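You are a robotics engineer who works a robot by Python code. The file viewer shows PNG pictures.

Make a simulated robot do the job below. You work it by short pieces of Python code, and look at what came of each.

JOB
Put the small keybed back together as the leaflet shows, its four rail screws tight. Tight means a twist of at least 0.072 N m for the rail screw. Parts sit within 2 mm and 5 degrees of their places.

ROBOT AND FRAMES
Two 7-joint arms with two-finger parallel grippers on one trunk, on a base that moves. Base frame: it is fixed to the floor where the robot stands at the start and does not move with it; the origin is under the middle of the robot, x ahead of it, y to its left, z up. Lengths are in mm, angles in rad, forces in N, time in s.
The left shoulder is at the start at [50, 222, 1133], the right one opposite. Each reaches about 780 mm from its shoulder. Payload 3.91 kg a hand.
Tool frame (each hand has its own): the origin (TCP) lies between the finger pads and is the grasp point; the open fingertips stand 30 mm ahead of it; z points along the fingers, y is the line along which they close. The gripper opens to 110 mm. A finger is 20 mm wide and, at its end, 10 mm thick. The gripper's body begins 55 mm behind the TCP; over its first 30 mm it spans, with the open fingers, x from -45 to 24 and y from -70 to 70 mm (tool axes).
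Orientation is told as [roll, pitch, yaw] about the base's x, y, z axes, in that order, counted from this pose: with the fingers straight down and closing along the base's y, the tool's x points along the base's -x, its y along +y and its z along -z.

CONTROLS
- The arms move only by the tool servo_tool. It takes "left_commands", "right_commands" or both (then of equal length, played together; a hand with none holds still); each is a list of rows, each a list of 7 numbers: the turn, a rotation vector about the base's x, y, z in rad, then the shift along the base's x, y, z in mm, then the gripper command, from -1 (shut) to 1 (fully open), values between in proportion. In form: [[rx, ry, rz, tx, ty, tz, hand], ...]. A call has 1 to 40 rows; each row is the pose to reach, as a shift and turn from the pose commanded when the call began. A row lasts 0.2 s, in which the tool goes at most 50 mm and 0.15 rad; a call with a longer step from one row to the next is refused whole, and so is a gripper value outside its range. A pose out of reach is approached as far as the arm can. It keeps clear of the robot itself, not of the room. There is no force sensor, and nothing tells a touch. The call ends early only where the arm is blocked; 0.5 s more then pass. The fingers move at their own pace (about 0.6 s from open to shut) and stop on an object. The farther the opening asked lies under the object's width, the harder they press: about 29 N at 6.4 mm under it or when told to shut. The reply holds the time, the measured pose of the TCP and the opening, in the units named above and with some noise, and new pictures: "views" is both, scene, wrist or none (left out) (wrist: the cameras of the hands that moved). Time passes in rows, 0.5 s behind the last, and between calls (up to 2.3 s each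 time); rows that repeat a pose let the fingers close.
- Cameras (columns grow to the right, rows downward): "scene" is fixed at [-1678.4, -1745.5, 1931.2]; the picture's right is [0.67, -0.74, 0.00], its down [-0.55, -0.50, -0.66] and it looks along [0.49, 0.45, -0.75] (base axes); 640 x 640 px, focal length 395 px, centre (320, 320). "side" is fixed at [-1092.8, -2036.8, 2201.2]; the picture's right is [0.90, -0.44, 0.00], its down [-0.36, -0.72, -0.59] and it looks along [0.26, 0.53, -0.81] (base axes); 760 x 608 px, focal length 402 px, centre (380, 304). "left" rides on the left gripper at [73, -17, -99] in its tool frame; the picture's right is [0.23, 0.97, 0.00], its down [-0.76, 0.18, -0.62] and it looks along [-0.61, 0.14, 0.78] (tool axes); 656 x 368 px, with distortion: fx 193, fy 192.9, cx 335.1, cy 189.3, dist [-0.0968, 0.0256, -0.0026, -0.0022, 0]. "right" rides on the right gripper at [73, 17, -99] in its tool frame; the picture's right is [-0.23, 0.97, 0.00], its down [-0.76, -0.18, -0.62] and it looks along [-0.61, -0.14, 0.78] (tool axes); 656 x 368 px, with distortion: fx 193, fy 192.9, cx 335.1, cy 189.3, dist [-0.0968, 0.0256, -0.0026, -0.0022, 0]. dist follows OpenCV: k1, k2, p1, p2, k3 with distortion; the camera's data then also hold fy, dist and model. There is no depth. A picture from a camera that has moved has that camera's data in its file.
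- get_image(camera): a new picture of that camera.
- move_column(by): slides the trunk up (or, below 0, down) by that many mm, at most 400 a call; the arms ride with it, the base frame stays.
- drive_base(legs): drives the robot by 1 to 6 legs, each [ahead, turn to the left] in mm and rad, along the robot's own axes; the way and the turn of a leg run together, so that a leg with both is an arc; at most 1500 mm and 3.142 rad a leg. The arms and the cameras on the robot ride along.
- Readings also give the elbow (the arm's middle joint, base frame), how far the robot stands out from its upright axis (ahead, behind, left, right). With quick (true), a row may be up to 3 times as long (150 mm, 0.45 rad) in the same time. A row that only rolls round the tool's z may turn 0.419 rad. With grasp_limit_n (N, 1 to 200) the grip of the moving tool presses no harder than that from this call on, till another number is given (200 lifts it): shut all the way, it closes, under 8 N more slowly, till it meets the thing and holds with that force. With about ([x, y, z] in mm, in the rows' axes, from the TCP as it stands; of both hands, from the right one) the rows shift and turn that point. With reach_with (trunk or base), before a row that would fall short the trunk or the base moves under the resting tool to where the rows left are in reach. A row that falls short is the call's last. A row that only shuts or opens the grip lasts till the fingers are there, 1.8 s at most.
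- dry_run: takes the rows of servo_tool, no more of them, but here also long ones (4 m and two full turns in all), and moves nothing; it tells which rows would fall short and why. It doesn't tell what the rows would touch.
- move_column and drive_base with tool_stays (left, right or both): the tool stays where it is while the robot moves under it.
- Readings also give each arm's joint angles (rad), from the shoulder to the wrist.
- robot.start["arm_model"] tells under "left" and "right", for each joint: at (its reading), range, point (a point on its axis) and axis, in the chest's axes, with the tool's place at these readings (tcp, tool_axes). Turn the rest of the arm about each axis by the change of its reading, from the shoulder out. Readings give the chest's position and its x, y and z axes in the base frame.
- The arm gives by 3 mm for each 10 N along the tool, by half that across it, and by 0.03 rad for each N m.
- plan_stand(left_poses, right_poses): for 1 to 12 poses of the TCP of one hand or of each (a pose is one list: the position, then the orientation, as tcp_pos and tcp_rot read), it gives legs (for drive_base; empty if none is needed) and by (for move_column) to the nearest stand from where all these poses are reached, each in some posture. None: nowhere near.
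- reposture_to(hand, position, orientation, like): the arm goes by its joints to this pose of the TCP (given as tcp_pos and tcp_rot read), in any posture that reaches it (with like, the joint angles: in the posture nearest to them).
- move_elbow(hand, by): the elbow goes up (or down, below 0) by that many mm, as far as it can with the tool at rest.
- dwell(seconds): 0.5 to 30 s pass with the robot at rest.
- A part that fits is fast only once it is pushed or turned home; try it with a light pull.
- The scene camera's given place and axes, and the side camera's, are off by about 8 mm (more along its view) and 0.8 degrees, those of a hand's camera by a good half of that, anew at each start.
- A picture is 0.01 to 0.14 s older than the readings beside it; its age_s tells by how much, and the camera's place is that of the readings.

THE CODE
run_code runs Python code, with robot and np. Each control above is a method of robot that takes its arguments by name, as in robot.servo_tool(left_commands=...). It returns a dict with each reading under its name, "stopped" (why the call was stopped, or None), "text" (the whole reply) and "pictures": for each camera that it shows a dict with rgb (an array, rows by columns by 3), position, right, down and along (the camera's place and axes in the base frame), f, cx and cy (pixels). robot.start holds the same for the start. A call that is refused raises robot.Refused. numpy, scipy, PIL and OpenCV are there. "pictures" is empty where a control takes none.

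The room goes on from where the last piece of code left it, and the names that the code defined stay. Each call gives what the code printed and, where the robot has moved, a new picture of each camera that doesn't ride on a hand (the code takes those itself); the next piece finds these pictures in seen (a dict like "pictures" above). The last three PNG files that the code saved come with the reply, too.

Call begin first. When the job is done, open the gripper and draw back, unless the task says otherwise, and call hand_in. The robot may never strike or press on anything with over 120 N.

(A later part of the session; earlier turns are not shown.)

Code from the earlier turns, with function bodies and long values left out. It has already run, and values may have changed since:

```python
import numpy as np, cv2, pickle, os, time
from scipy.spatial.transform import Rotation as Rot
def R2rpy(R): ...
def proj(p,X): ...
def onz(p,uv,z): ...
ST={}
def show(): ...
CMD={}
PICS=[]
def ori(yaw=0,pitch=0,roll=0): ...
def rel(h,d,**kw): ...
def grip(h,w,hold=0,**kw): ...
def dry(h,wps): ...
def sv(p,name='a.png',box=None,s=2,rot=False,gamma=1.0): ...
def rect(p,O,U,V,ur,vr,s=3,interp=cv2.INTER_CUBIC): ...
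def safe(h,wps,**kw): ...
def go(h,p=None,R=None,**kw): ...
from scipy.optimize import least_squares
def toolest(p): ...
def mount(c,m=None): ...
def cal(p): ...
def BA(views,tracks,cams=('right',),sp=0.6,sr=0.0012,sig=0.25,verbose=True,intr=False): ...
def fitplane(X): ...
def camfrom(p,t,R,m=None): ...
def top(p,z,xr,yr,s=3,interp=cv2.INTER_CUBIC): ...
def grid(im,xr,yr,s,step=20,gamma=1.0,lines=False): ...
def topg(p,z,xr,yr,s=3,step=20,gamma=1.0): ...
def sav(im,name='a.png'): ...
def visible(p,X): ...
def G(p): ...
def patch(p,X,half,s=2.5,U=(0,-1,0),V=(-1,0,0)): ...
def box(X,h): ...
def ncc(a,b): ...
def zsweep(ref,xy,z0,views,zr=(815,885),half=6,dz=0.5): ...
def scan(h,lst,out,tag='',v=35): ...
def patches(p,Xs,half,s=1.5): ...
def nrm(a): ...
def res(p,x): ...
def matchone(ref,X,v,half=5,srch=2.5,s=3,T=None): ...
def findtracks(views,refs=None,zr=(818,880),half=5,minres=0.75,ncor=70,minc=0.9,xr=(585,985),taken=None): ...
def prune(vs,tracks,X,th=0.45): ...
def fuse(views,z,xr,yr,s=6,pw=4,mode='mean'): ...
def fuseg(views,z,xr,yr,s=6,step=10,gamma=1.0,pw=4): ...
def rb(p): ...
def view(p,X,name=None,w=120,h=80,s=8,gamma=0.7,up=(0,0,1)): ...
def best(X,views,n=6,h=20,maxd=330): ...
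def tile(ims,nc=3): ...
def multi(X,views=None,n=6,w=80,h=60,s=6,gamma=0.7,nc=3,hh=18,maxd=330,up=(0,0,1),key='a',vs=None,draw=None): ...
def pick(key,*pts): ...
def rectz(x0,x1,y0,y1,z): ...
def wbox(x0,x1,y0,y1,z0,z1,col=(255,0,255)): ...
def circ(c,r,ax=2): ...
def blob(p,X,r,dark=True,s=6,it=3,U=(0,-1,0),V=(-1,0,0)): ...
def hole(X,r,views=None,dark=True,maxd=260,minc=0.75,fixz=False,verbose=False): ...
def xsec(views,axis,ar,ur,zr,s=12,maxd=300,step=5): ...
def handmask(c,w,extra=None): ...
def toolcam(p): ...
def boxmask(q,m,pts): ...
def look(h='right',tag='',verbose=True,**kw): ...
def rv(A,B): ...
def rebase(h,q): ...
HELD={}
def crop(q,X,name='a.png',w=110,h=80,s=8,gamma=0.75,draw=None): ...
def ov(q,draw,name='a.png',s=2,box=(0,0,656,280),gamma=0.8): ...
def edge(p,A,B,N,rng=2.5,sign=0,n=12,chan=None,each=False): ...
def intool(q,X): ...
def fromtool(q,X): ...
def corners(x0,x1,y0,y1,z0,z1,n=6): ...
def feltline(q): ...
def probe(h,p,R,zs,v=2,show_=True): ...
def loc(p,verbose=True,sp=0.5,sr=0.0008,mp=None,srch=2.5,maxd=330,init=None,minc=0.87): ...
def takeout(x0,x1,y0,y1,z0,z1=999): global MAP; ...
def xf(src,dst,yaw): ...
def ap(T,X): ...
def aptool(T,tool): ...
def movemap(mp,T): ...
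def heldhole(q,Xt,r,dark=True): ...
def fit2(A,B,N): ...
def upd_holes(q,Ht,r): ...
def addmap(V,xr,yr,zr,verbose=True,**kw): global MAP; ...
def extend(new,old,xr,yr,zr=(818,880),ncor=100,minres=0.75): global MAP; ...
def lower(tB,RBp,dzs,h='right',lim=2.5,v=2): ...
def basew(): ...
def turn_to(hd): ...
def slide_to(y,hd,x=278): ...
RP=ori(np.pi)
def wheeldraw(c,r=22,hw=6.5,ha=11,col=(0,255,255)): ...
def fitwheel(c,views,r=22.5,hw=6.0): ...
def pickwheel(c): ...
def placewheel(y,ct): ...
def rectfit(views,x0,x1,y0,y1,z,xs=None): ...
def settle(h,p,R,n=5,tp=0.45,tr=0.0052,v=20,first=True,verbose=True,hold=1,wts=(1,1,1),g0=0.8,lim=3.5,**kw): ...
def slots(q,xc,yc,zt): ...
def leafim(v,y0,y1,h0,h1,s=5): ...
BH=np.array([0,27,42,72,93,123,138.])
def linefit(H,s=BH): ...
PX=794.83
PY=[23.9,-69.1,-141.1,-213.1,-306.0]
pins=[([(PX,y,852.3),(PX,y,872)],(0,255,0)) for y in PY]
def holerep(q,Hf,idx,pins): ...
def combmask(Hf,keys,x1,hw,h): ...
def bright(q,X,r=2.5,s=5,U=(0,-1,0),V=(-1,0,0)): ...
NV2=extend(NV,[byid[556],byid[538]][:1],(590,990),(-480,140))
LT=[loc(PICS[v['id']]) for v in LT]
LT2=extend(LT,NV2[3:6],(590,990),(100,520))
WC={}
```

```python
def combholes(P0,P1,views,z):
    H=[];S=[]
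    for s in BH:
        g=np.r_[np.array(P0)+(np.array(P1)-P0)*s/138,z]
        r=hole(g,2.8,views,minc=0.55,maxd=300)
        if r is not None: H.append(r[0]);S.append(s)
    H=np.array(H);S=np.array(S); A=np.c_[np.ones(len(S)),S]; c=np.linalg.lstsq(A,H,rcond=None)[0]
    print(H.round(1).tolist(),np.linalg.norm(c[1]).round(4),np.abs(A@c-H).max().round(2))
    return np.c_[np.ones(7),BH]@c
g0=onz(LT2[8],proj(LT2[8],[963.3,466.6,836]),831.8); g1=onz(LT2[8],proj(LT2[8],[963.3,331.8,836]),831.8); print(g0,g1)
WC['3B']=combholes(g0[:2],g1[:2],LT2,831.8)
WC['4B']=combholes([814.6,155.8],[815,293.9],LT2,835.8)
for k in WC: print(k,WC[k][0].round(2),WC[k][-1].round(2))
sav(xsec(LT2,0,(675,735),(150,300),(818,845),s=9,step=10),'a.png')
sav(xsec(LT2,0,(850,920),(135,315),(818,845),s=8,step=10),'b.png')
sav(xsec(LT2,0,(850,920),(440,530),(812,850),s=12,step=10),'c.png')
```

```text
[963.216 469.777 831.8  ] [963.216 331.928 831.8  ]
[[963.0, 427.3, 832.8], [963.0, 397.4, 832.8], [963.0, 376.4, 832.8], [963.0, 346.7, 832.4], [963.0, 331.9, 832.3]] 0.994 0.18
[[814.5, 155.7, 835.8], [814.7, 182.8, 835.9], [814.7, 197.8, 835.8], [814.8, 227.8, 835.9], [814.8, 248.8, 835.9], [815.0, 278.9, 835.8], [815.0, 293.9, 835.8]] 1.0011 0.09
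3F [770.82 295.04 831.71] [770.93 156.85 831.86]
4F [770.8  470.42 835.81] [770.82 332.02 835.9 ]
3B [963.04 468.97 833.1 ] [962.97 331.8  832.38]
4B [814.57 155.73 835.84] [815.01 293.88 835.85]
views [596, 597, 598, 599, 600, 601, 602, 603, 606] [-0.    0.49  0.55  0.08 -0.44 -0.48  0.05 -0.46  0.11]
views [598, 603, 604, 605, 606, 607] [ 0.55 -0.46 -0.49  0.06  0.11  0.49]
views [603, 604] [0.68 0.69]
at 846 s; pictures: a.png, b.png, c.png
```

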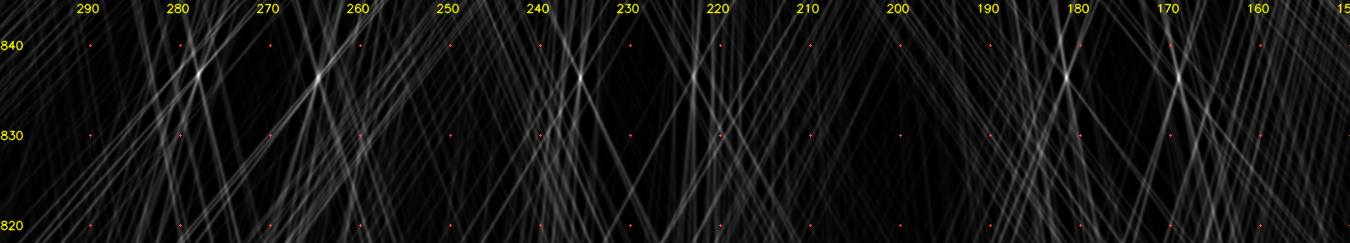

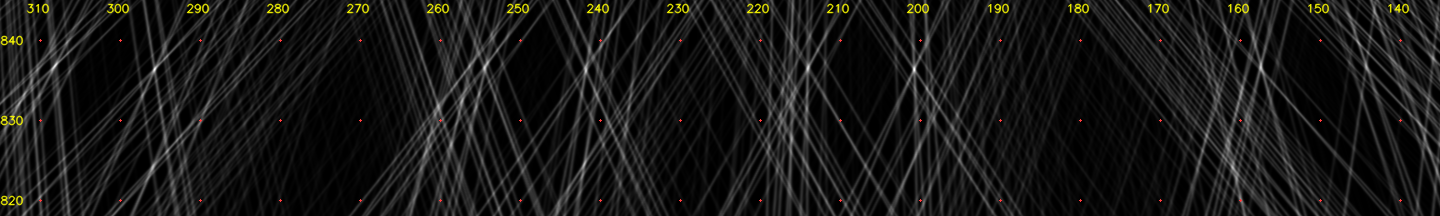

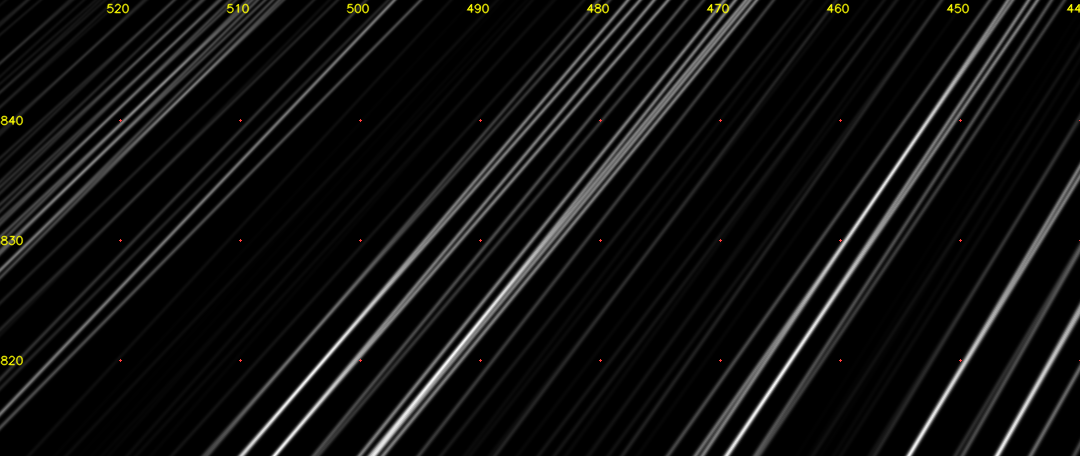

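```python
R15=ori(1.5*np.pi)
KEY3=[(17.2,30.5,12.3,34.9),(59.5,72.1,59.5,82),(113.5,126,106.5,129.2)]
KEY4=[(-11.5,1.5,-11.5,11),(45,58.3,35.4,58.3),(85.8,98.6,82.6,105.3),(139.9,152.4,129.8,152.4)]
def combframe(H):
    u=H[-1]-H[0]; u[2]=0; u/=np.linalg.norm(u); f=np.cross(u,[0,0,1.]); return H[0],u,f   # u along spine, f towards key fronts
def combdraw(H,keys,dz,u=None,f=None,n=np.array([0,0,1.])):
    o=H[0]
    if u is None: o,u,f=combframe(H)
    def rc(s0,s1,d0,d1,z): return [o+u*s+f*d+n*z for s,d in((s0,d0),(s1,d0),(s1,d1),(s0,d1),(s0,d0))]
    D=[(rc(-11.5,153,-8.5,8.5,0),(0,255,0))]+[(np.array([h+2.8*(np.cos(t)*u+np.sin(t)*f) for t in np.linspace(0,6.3,24)]),(255,0,255)) for h in H]
    for a,b,c_,d in keys: D+=[(rc(a,b,25,114.3,dz),(0,255,0)),(rc(c_,d,114.3,165.3,dz),(0,255,0))]
    return D
H=WC['3F']; o,u,f=combframe(H); print(o,u,f)
g=o+u*84+[0.4,0,0]
safe('right',[([790,210,940],R15)],w=28,v=35,hold=3)
q=settle('right',[g[0],g[1],885],R15,n=3)
ov(q,combdraw(H,KEY3,4.6),'a.png',s=2); show()
sav(xsec(NV2,1,(-280,0),(760,830),(825,875),s=14,step=5),'b.png')
```

```text
[770.818 295.042 831.707] [ 0.001 -1.     0.   ] [-1.    -0.001  0.   ]
 settle 610 it 2 n 23 err [-0.33  0.19  0.05] [-0.   0.6 -0.3]
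left W pos [-195.7  337.5 1428. ] rpy [ 0.006  0.999 -0.885] w 109.8 q [2.794, 1.215, -1.71, 1.712, -1.963, 1.979, 0.77] elb [-215.   91. 1299.]
right W pos [770.8 210.5 884.8] rpy [-0.001  0.001 -1.57 ] w 28.3 q [0.77, 1.899, -1.381, 2.033, -1.611, 0.948, 0.157] elb [ 786.  -24. 1243.]
t 851.9 base [251.2, -122.4, 1.153] chestW [ 277.7  -11.7 1186.7] out [408.0, 293.0, 556.0, 563.0] trunk [-426.0, 56.0]
views [587, 588, 589, 590, 591, 594, 595] [-0.11 -0.04 -0.1  -0.04 -0.1   0.14 -0.24]
at 852 s; pictures: scene, side, a.png, b.png
```

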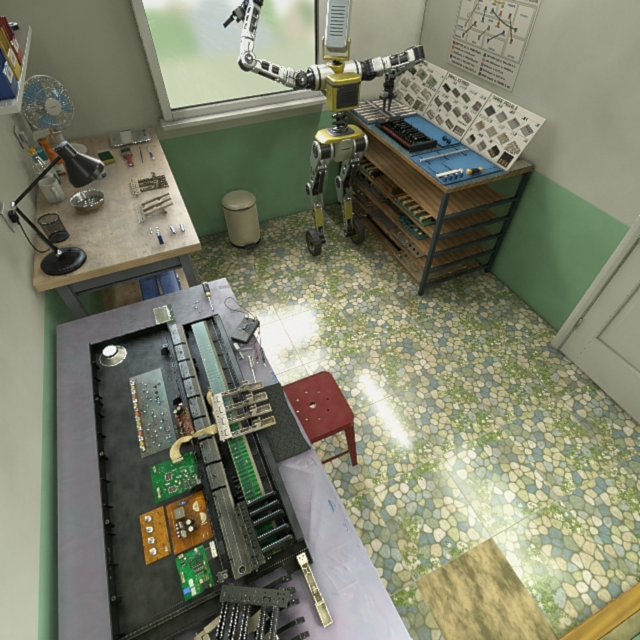

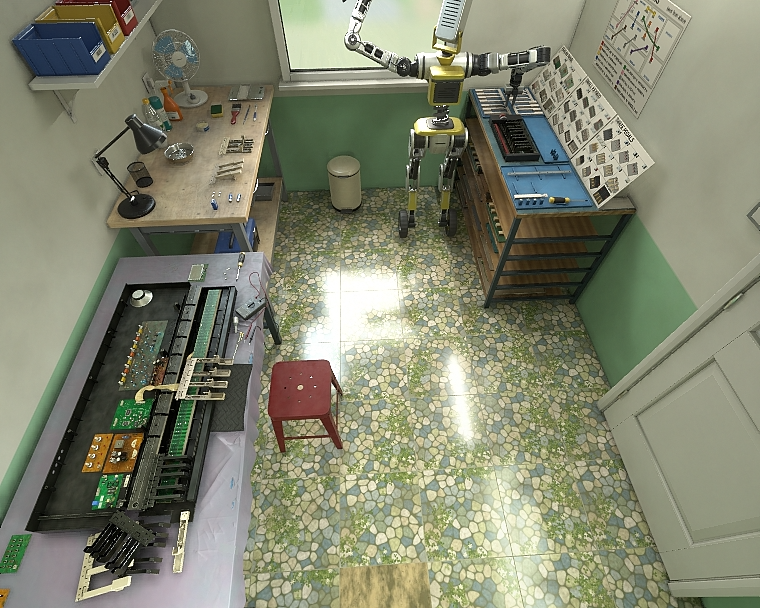

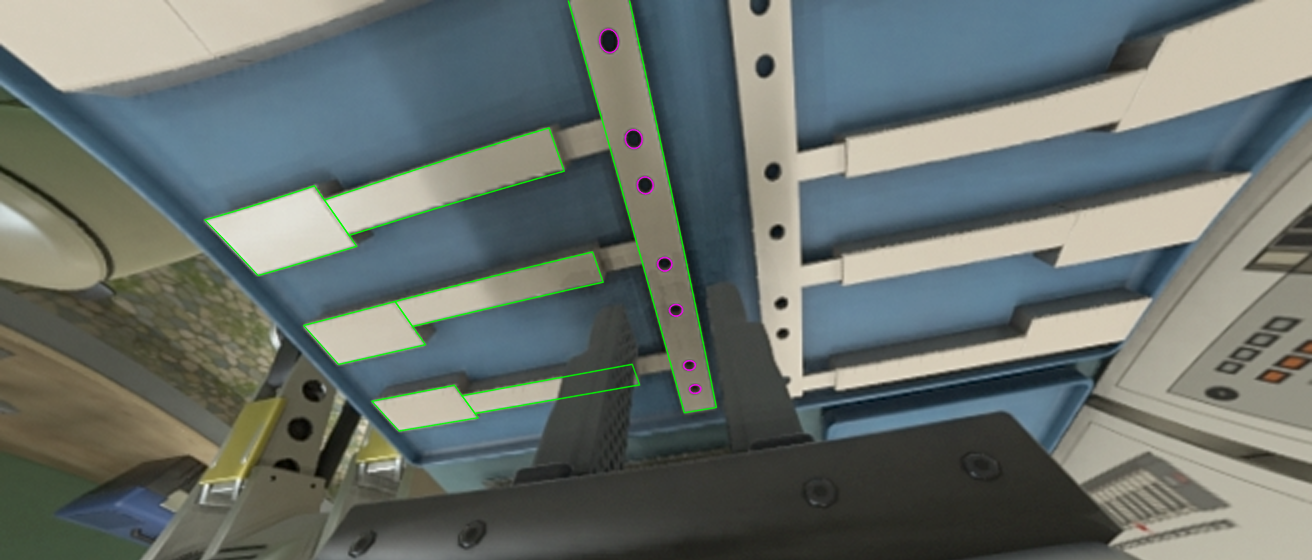

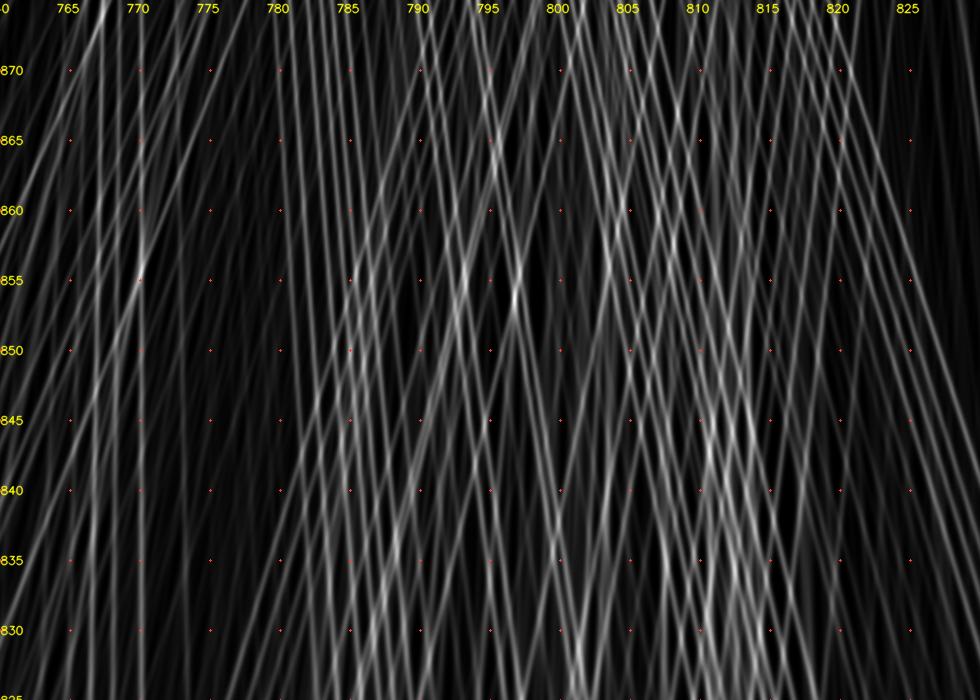

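```python
q=lower(np.array([g[0],g[1],857.8]),R15,[12,5],v=5)
q=settle('right',[g[0],g[1],857.8],R15,n=3,v=3)
print('w',grip('right',0,hold=4,grasp_limit_n=30))
q1=look()
Ht=intool(q1,H); Nt=q1['tool'][1].T@[0,0,1]; ut=q1['tool'][1].T@u; ft=q1['tool'][1].T@f
print(Ht.round(2))
D=combdraw(Ht,KEY3,4.6,ut,ft,Nt)
ov(toolcam(q1),D,'a.png',s=2)
takeout(595,783,138,310,826)
rel('right',[0,0,12],v=4,hold=2); q2=look()
ov(toolcam(q2),D,'b.png',s=2); print(ST['right_width'])
```

```text
12 [-0.77 -0.5  11.5 ] 20 [-0.2 -0.1  0.7] 28.3
5 [-0.85 -0.58  5.11] 15 [-1.7 -0.6  1.1] 28.3
 settle 614 it 1 n 14 err [-0.36  0.38  0.17] [-0.7 -0.9  1.1]
w 15.2
loc 615 n 10 / 28 d [-0.19  0.15  0.3 ] sd [0.08 0.06 0.11] tool [770.99 211.43 857.82] -cmd [-0.3   0.38  0.02] [-0.6 -2.4  1.3]
[[ 83.63  -0.13  26.06]
 [ 56.59  -0.14  26.05]
 [ 41.57  -0.15  26.04]
 [ 11.53  -0.16  26.02]
 [ -9.5   -0.17  26.01]
 [-39.54  -0.18  26.  ]
 [-54.56  -0.19  25.99]]
loc 616 n 4 / 12 d [ 0.05 -0.02 -0.15] sd [0.17 0.16 0.24] tool [771.6  211.85 869.71] -cmd [ 0.32  0.81 -0.09] [-1.1 -1.7  0.8]
15.2
at 858 s; pictures: scene, side, a.png, b.png
```

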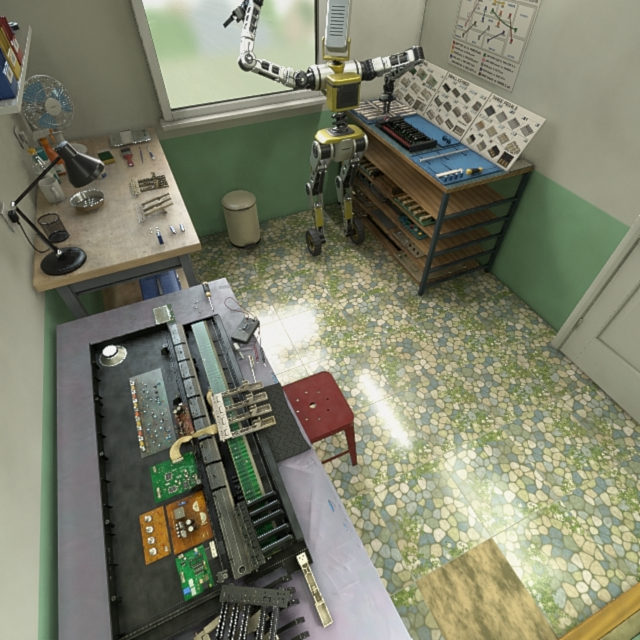

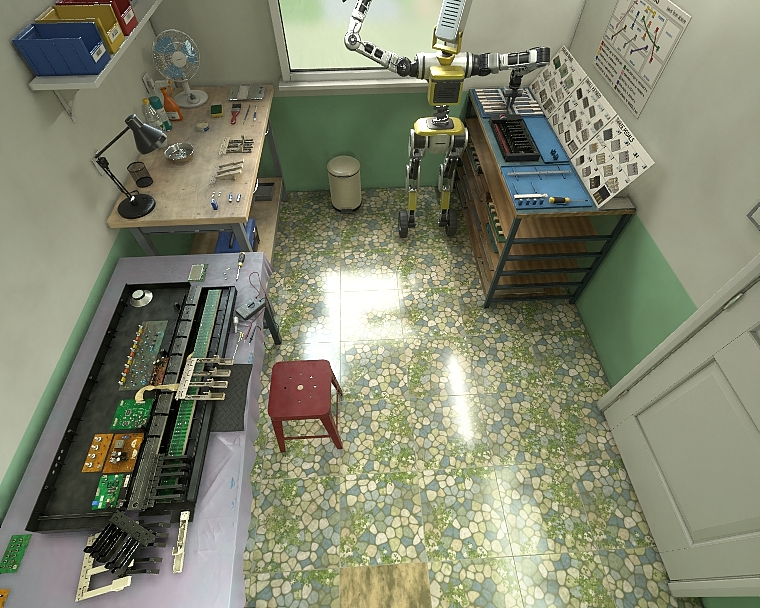

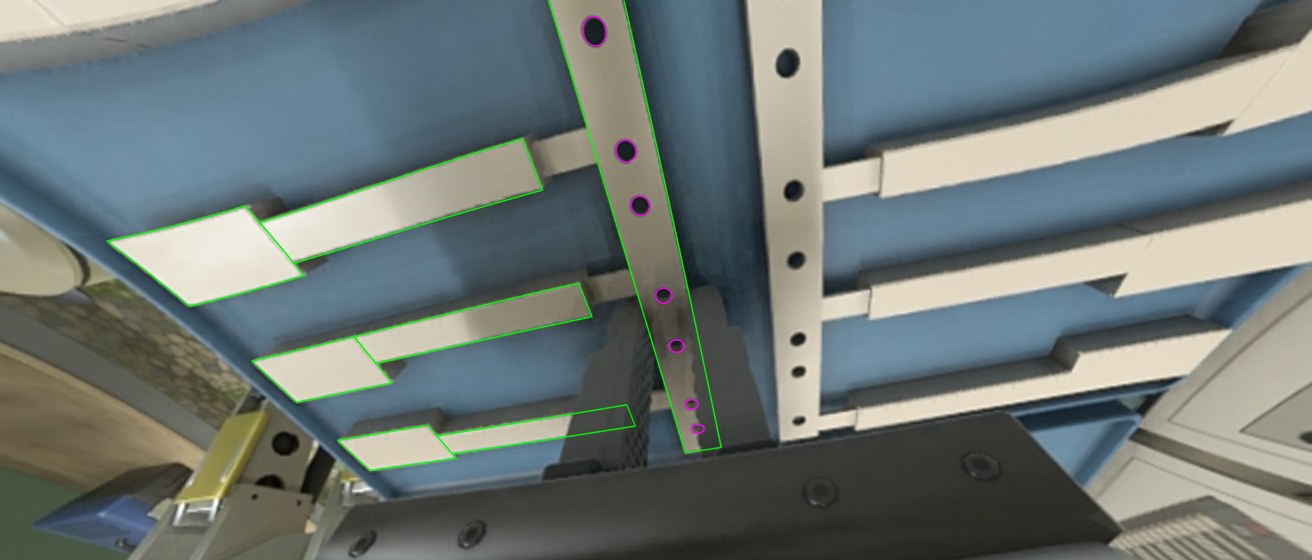

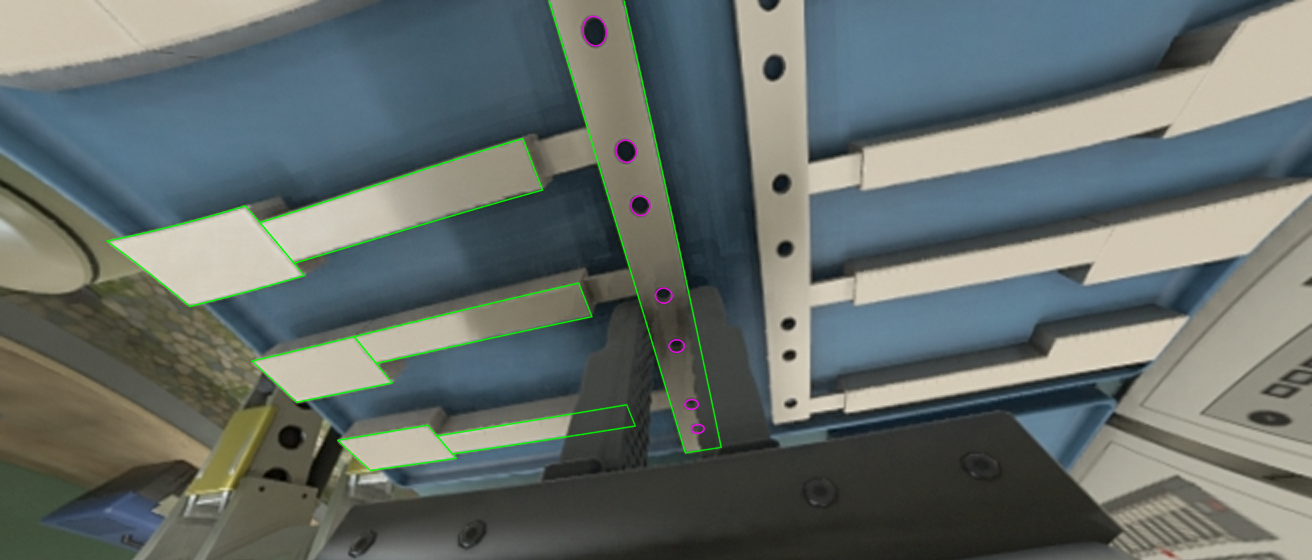

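```python
def combfit(q,Ht,ut,ft,Nt,keys,dz,holes=(0,1,2),verbose=True):
    """refine the comb's pose in the tool from its holes and key edges (6 dof, with priors)"""
    tc=toolcam(q); o=Ht[0].copy(); B=np.c_[ut,ft,Nt]; hm=handmask(q['cam'],q['w'])
    segs=[]
    for a,b,c_,d in keys:
        segs+=[((c_+3,165.3,dz),(d-3,165.3,dz),(0,1,0)),((d,120,dz),(d,160,dz),(1,0,0)),((c_,120,dz),(c_,160,dz),(-1,0,0)),((b,35,dz),(b,105,dz),(1,0,0)),((a,35,dz),(a,105,dz),(-1,0,0))]
    segs+=[((0,-8.5,0),(55,-8.5,0),(0,-1,0)),((33,8.5,0),(45,8.5,0),(0,1,0)),((3,8.5,0),(16,8.5,0),(0,1,0))]
    obs=[]
    for A_,B_,N_ in segs:
        A3=o+B@np.array(A_,float);B3=o+B@np.array(B_,float);N3=B@np.array(N_,float)
        uv=proj(tc,np.array([A3,B3,(A3+B3)/2]))
        if not np.isfinite(uv).all() or (uv<4).any() or (uv[:,0]>650).any() or (uv[:,1]>360).any() or (hm[uv[:,1].astype(int),uv[:,0].astype(int)]==0).any(): continue
        if N3@(tc['position']-(A3+B3)/2)>0 and abs(N3@(tc['position']-(A3+B3)/2))>12: continue   # side face in view: skip
        e=edge(tc,A3,B3,N3,rng=2.0,sign=-1); obs.append((np.array(A_,float)/2+np.array(B_,float)/2,np.array(N_,float),(A3+B3)/2+e*N3,e))
    hs=[(i,heldhole(q,Ht[i],2.9,True)) for i in holes]
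    def f(x):
        Rr=Rot.from_rotvec(x[:3]).as_matrix(); P=lambda L:o+x[3:]+Rr@B@L; r=[]
        for L,N_,X,e in obs:
            T=np.cross(B@N_,B[:,2]); a=proj(tc,np.array([X,X+T])); n=np.array([a[1,1]-a[0,1],a[0,0]-a[1,0]]); n/=np.linalg.norm(n); r.append(n@(proj(tc,P(L))-a[0])/0.3)
        for i,(X,rr,e) in hs: r+=list((proj(tc,P(np.array([BH[i],0,0])))-proj(tc,X))/0.15)
        return np.r_[r,x[:3]/0.01,x[3:5]/2,x[5]/0.4]
    r=least_squares(f,np.zeros(6),x_scale=[1e-3]*3+[1]*3,loss='soft_l1'); x=r.x; Rr=Rot.from_rotvec(x[:3]).as_matrix()
    if verbose: print('  fit rot',(x[:3]*1000).round(1),'shift',x[3:].round(2),'n',len(obs),'rms',np.sqrt(np.mean(r.fun[:-6]**2)).round(2),'edges',np.round([e[3] for e in obs],1))
    B2=Rr@B; return np.array([o+x[3:]+B2[:,0]*s for s in BH]),B2[:,0],B2[:,1],B2[:,2]
r1=combfit(q1,Ht,ut,ft,Nt,KEY3,4.6); r2=combfit(q2,Ht,ut,ft,Nt,KEY3,4.6)
def whitemask(Ht,ut,ft,Nt,keys,dz):
    def bx(s0,s1,d0,d1,z0,z1): return [Ht[0]+ut*s+ft*d+Nt*z for s,d,z in corners(s0,s1,d0,d1,z0,z1)]
    M=[bx(-12.5,154,-9.5,9.5,-4,0)]
    for a,b,c_,d in keys: M+=[bx(a-1,b+1,8,115,dz-12,dz),bx(c_-1,d+1,113,166.5,dz-12,dz)]
    return M
HELD['right']=whitemask(Ht,ut,ft,Nt,KEY3,4.6)
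go('right',[790,205,950],None,v=20)
for y in (-60,-225):
    print(y,dry('right',[([820,100,950],R15),([820,0,950],R15),([795,y,950],R15),([795,y,886],R15)])[:300])
```

```text
fit rot [ 1.1 -0.7  0.8] shift [-0.02 -0.16  0.17] n 13 rms 0.87 edges [ 0.3 -0.1 -0.2 -0.5  0.1  0.3 -0.  -0.3  0.4  0.  -0.2  0.1  0. ]
  fit rot [ 2.4 -1.1  0.6] shift [-0.01 -0.18  0.47] n 13 rms 0.74 edges [ 0.1 -0.1 -0.1 -0.5  0.2  0.2  0.  -0.3  0.3  0.  -0.2  0.1  0. ]
-60 every row is in reach
-225 every row is in reach
at 859 s; pictures: scene, side
```

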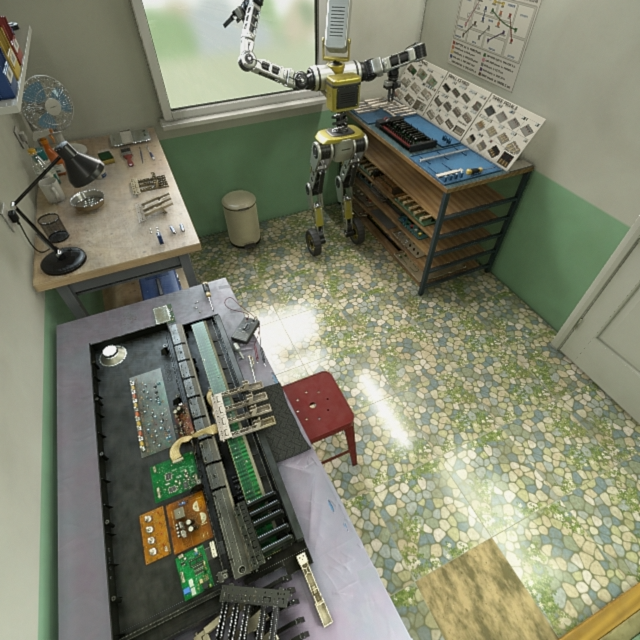

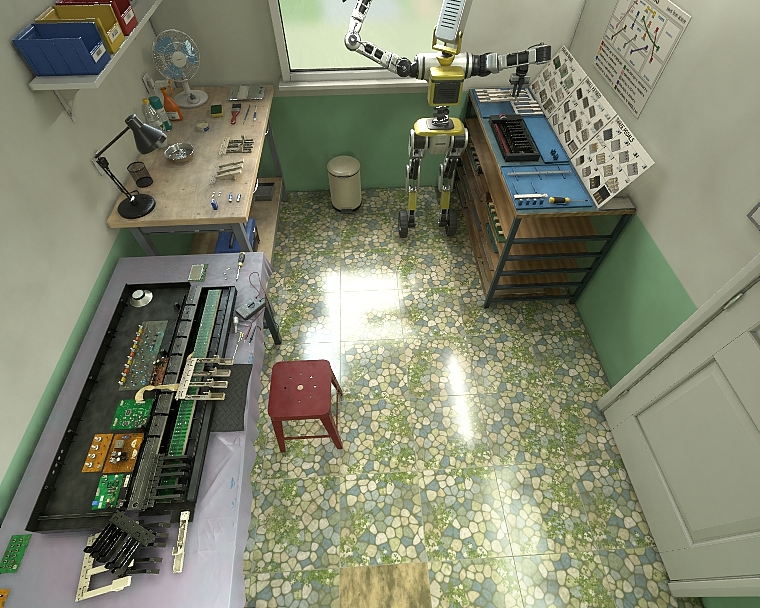

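```python
Hf=Ht+[0,-0.15,0]
P2=[[PX,PY[0]],[PX,PY[1]]]; IDX=[0,4]
tB,RBp=fit2(Hf[IDX],np.c_[P2,[859.7]*2],Nt); print(tB,R2rpy(RBp))
safe('right',[([815,100,950],R15),([810,0,950],R15),([tB[0],tB[1],950],RBp)],v=30,hold=1)
q=look()
q=settle('right',tB+[0,0,38],RBp,n=3)
combfit(q,Hf,ut,ft,Nt,KEY3,4.6)
def bkdraw(): return [(rectz(PX-105,PX-26,y0-s-4.2,y0-s+4.2,875.9),(0,255,255)) for s in(9.8,37.6,79,106,133) for y0 in(PY[0],PY[2])]
ov(q,pins+bkdraw(),'a.png',s=2); show()
```

```text
[795.082 -59.681 885.719] [ 0.002  0.001 -1.57 ]
loc 617 n 2 / 4 d [ 0.43  0.53 -0.42] sd [0.31 0.23 0.39] tool [795.16 -59.18 949.06] -cmd [ 0.08  0.5  -0.94] [-0.4 -3.3 -2.2]
 settle 620 it 2 n 0 err [-0.58 -0.78 -0.64] [-0.4 -2.6 -1.7]
  fit rot [0.3 0.4 0. ] shift [ 0.08 -0.12  0.15] n 13 rms 0.67 edges [-0.  -0.1 -0.1 -0.4  0.3  0.  -0.1 -0.3 -0.2 -0.2 -0.1  0.  -0. ]
left W pos [-195.7  337.4 1428.1] rpy [ 0.006  0.999 -0.885] w 109.8 q [2.794, 1.213, -1.71, 1.709, -1.963, 1.979, 0.768] elb [-215.   90. 1301.]
right W pos [794.6 -61.  923.6] rpy [ 0.005  0.    -1.572] w 15.2 q [0.408, 2.477, -1.984, 2.14, -0.511, 0.276, -1.417] elb [ 696.  -66. 1383.]
t 863.3 base [251.2, -122.3, 1.153] chestW [ 277.1  -13.6 1184.7] out [408.0, 293.0, 556.0, 574.0] trunk [-426.0, 56.0]
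at 863 s; pictures: scene, side, a.png
```

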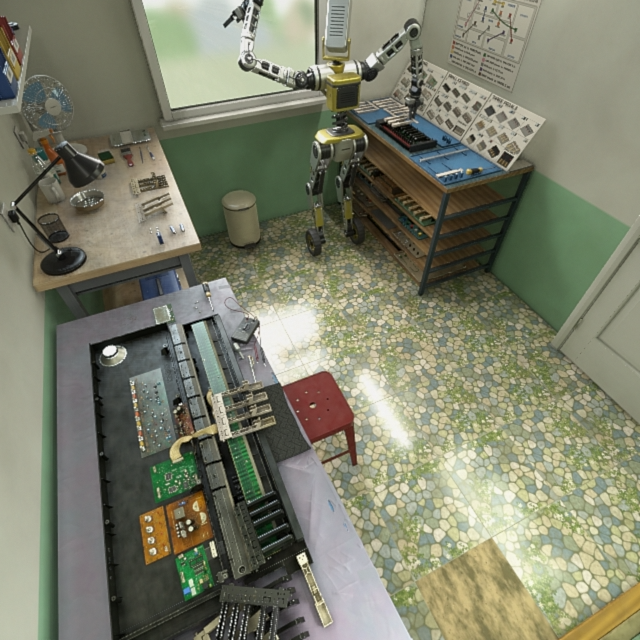

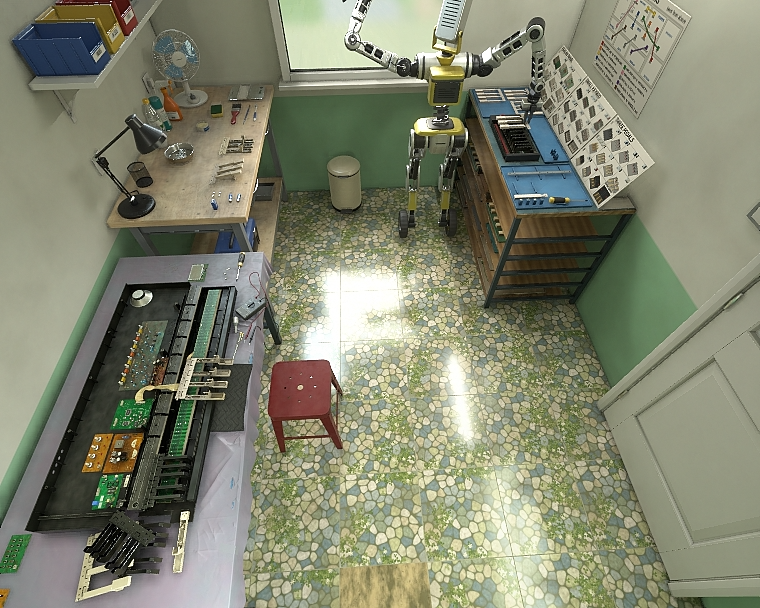

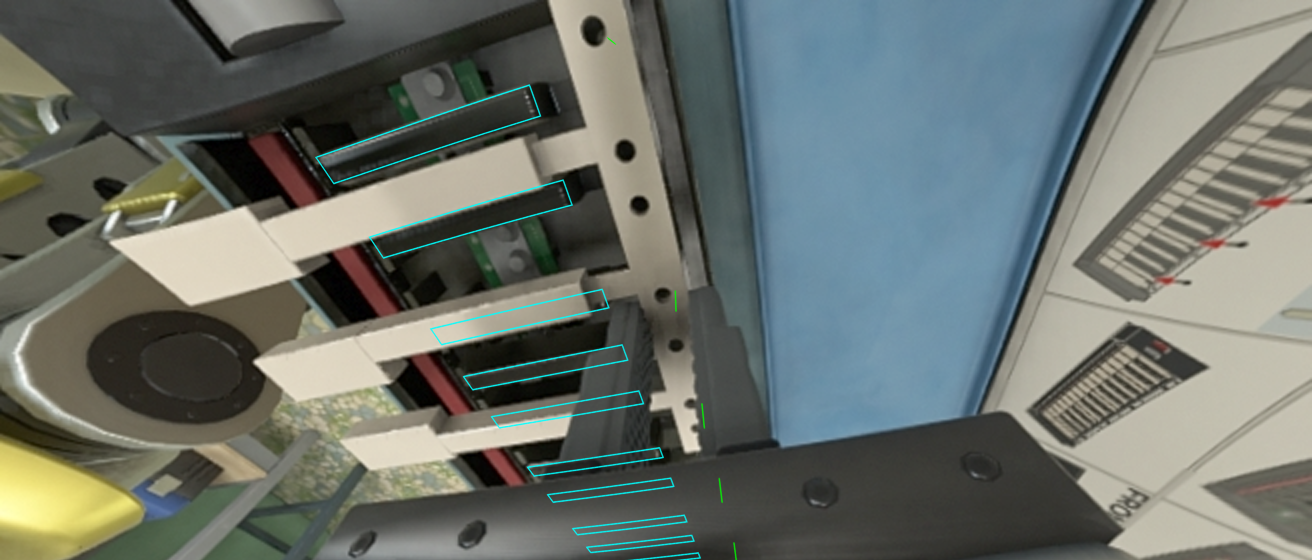

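```python
def zoomhole(q,Hf,idx=(0,),name='b.png',extra=None):
    tc=toolcam(q); ims=[]
    for i in idx:
        im=rect(tc,Hf[i],[0,1,0],[-1,0,0],(-14,14),(-14,14),14); im=(255*(im/255.)**0.6).astype(np.uint8)
        cv2.circle(im,(196,196),int(2.9*14),(255,0,255),1); ims.append(im)
    sav(np.hstack(ims),name)
def tipoff(q,Hf,i,P):
    """pin tip as seen, minus the hole's axis, in W x,y"""
    uv,c_,Y=bright(q,[P[0],P[1],872.],r=2.6); Wh=fromtool(q,Hf[i]); return (Y[:2]-Wh[:2]).round(2),round(float(c_))
q=settle('right',tB+[0,0,26],RBp,n=3,tp=0.5)
q=lower(tB,RBp,[21,18]); print(tipoff(q,Hf,0,P2[0]))
ov(q,pins,'a.png',s=2); zoomhole(q,Hf,(0,3,4))
```

```text
settle 623 it 2 n 0 err [-0.31 -0.04 -0.15] [-0.  -2.3 -1.8]
21 [-0.31 -0.89 22.26] 0 [-0.4 -2.6 -1.3] 15.2
18 [ 1.24  0.41 19.45] 0 [-0.1 -2.5 -2.1] 15.2
(array([-3.63, -2.13]), 140)
at 867 s; pictures: scene, side, a.png, b.png
```

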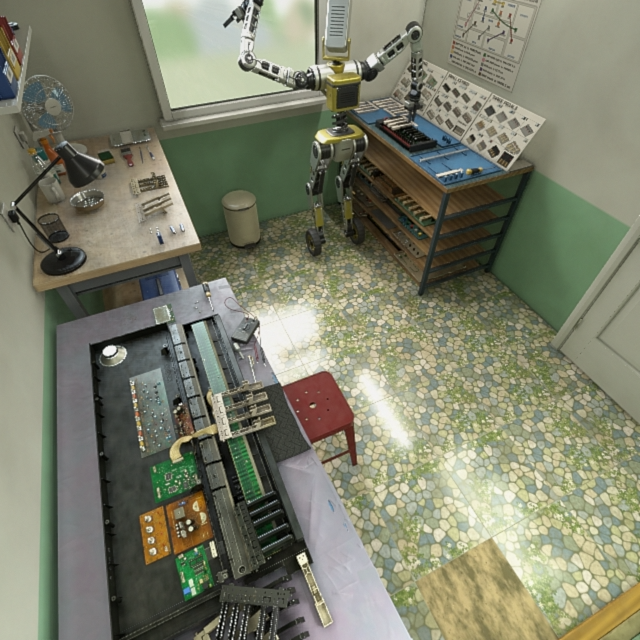

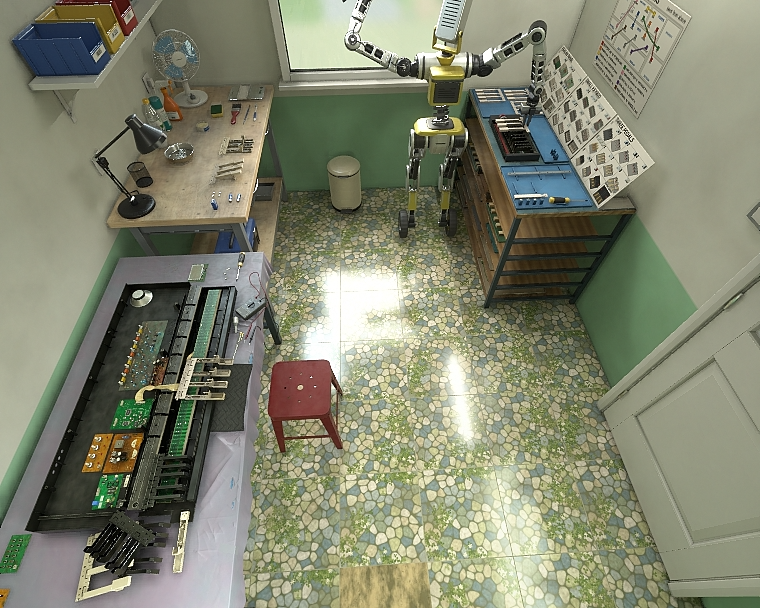

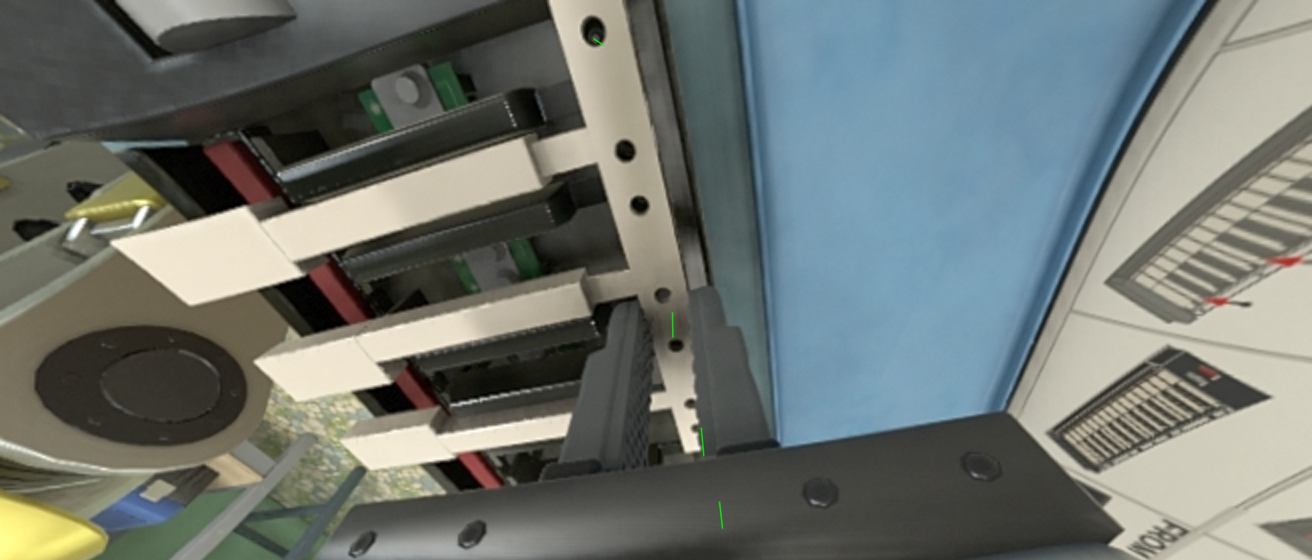

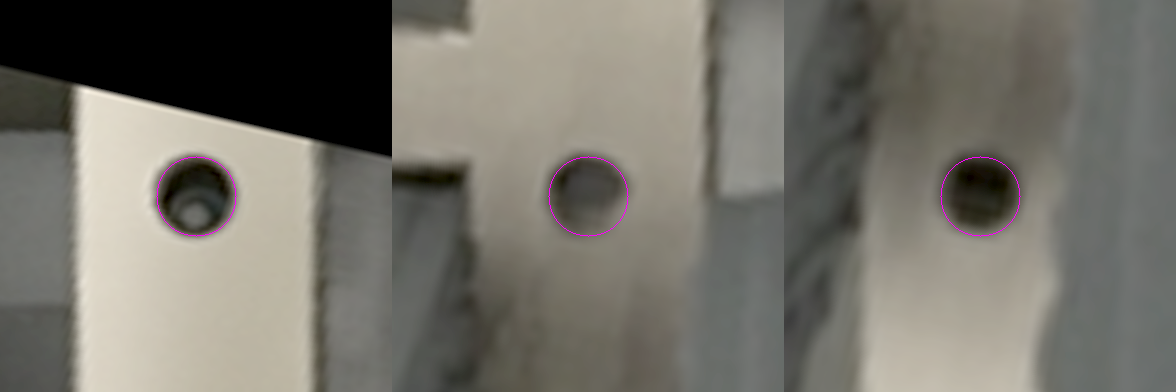

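```python
def nudge(d,h='right'): CMD[h]=(CMD[h][0]+np.asarray(d,float),CMD[h][1])
nudge([0.6,0.4,0.5])
for dz in (17,15,13,11):
    q=lower(tB,RBp,[dz])
combfit(q,Hf,ut,ft,Nt,KEY3,4.6,holes=(1,2))
ov(q,[],'a.png',s=2); zoomhole(q,Hf,(0,3,4))
```

```text
17 [-1.36 -0.6  17.28] 0 [-0.8 -2.6 -1.1] 15.2
15 [-1.7   0.12 16.38] 0 [-0.8 -2.8 -1.1] 15.2
13 [-1.08  0.9  13.41] 0 [-0.5 -2.7 -1.5] 15.2
11 [-0.32  0.5  10.68] 0 [-1.  -2.6 -1.6] 15.2
  fit rot [-0.7 -0.4 -0.3] shift [ 0.06 -0.11  0.1 ] n 13 rms 0.85 edges [-0.2 -0.  -0.  -0.6  0.1 -0.3  0.  -0.4 -0.3  0.  -0.2  0.  -0. ]
at 869 s; pictures: scene, side, a.png, b.png
```

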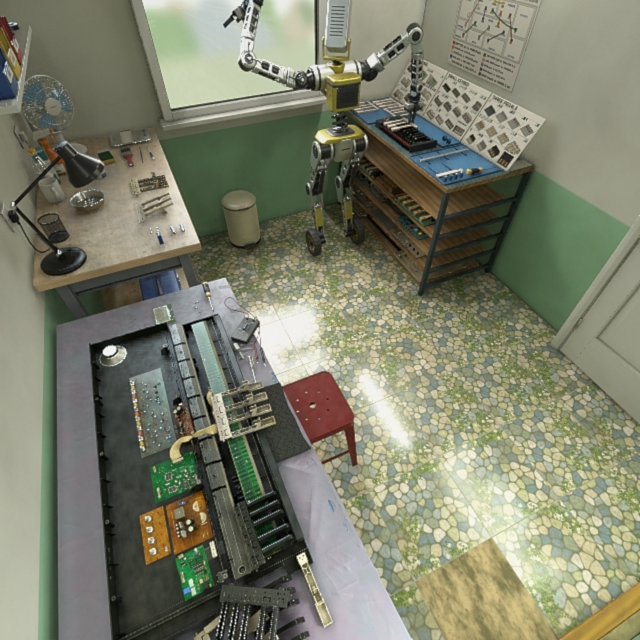

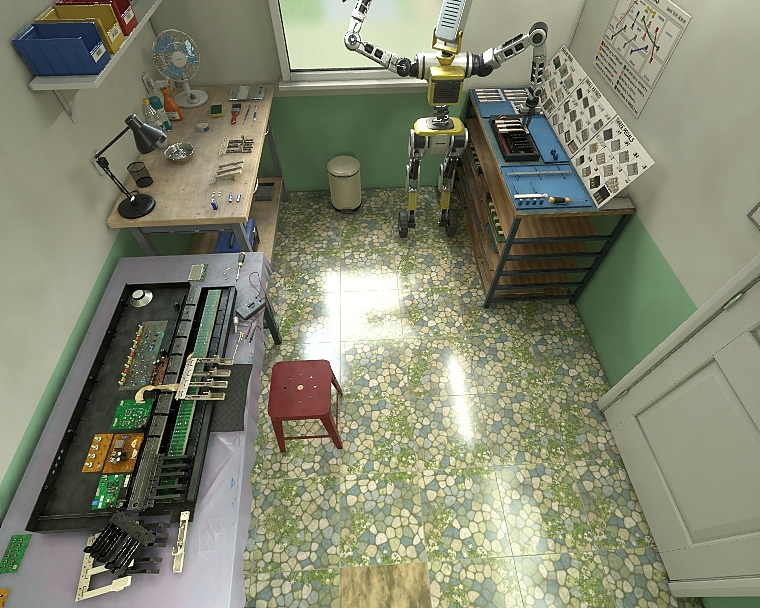

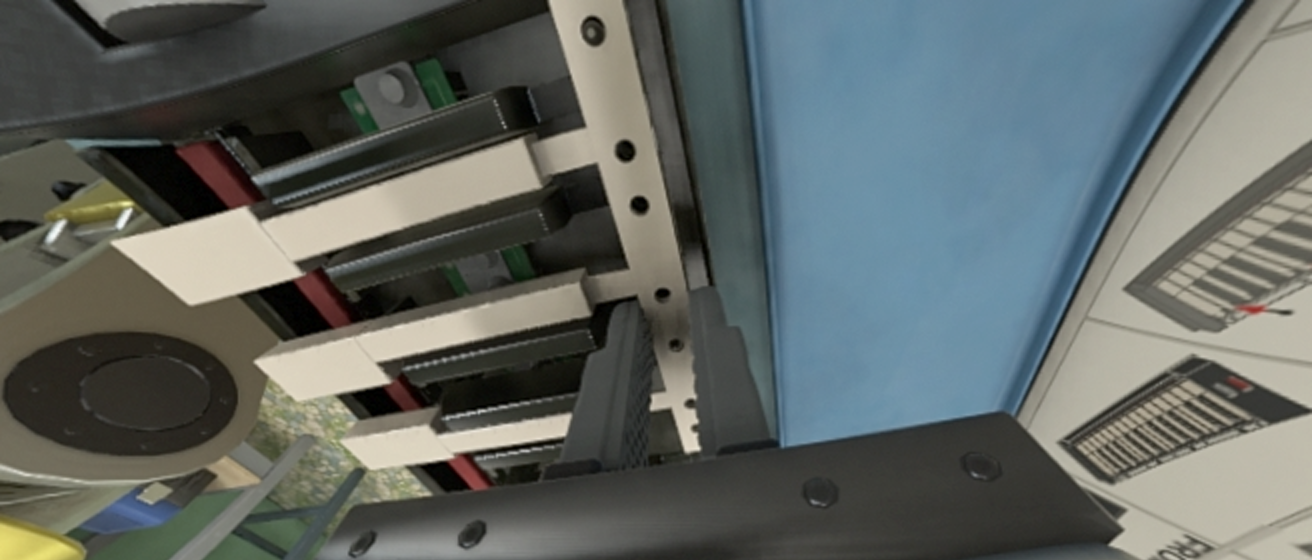

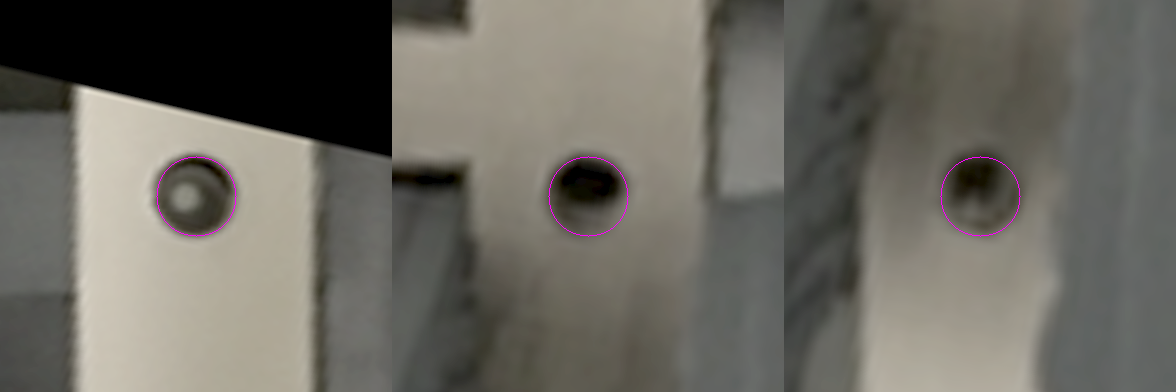

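```python
for dz in (8,5,3,1,0,-1):
    q=lower(tB,RBp,[dz]); combfit(q,Hf,ut,ft,Nt,KEY3,4.6,holes=(1,2))
ov(q,[],'a.png',s=2)
```

```text
8 [-0.07 -0.45  6.71] 0 [-0.5 -2.7 -1.7] 15.2
  fit rot [-0.4  0.1 -0.3] shift [ 0.01 -0.13  0.17] n 13 rms 1.07 edges [-0.2 -0.  -0.  -0.7 -0.2 -0.3 -0.  -0.4 -0.3 -0.  -0.2  0.1 -0. ]
5 [-0.38  0.74  3.26] 0 [-0.4 -2.4 -1.9] 15.2
  fit rot [-0.4  0.2 -0.2] shift [ 0.01 -0.15  0.18] n 13 rms 1.13 edges [-0.2 -0.  -0.  -0.7 -0.3 -0.4 -0.  -0.5 -0.4 -0.1 -0.2  0.  -0. ]
3 [-0.83  0.25  2.41] 0 [-0.3 -2.9 -1.3] 15.2
  fit rot [-0.5 -0.  -0.2] shift [ 0.01 -0.16  0.21] n 13 rms 1.13 edges [-0.3 -0.  -0.  -0.7 -0.3 -0.4 -0.  -0.5 -0.3 -0.1 -0.2  0.1 -0. ]
1 [-0.84  0.85 -0.05] 0 [-0.7  0.8 -1.2] 15.2
  fit rot [ 0.8 -0.6 -0.2] shift [ 0.02 -0.15  0.25] n 13 rms 1.14 edges [ 0.  -0.  -0.  -0.7 -0.3 -0.1  0.1 -0.4  0.   0.2 -0.2  0.  -0. ]
0 [-0.97  0.37  0.75] 0 [-1.  -0.2 -1.2] 15.2
  fit rot [ 0.6 -0.7 -0.2] shift [ 0.02 -0.14  0.22] n 13 rms 1.13 edges [ 0.  -0.  -0.  -0.7 -0.2 -0.   0.1 -0.5  0.   0.1 -0.2  0.  -0. ]
-1 [-1.07  0.32  0.61] 0 [-1.3 -0.2 -1.3] 15.2
  fit rot [ 1.5 -0.9 -0.1] shift [ 0.01 -0.12  0.19] n 13 rms 1.15 edges [ 0.2 -0.  -0.  -0.7 -0.1  0.3  0.1 -0.4  0.3  0.3 -0.2  0.  -0. ]
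at 873 s; pictures: scene, side, a.png
```

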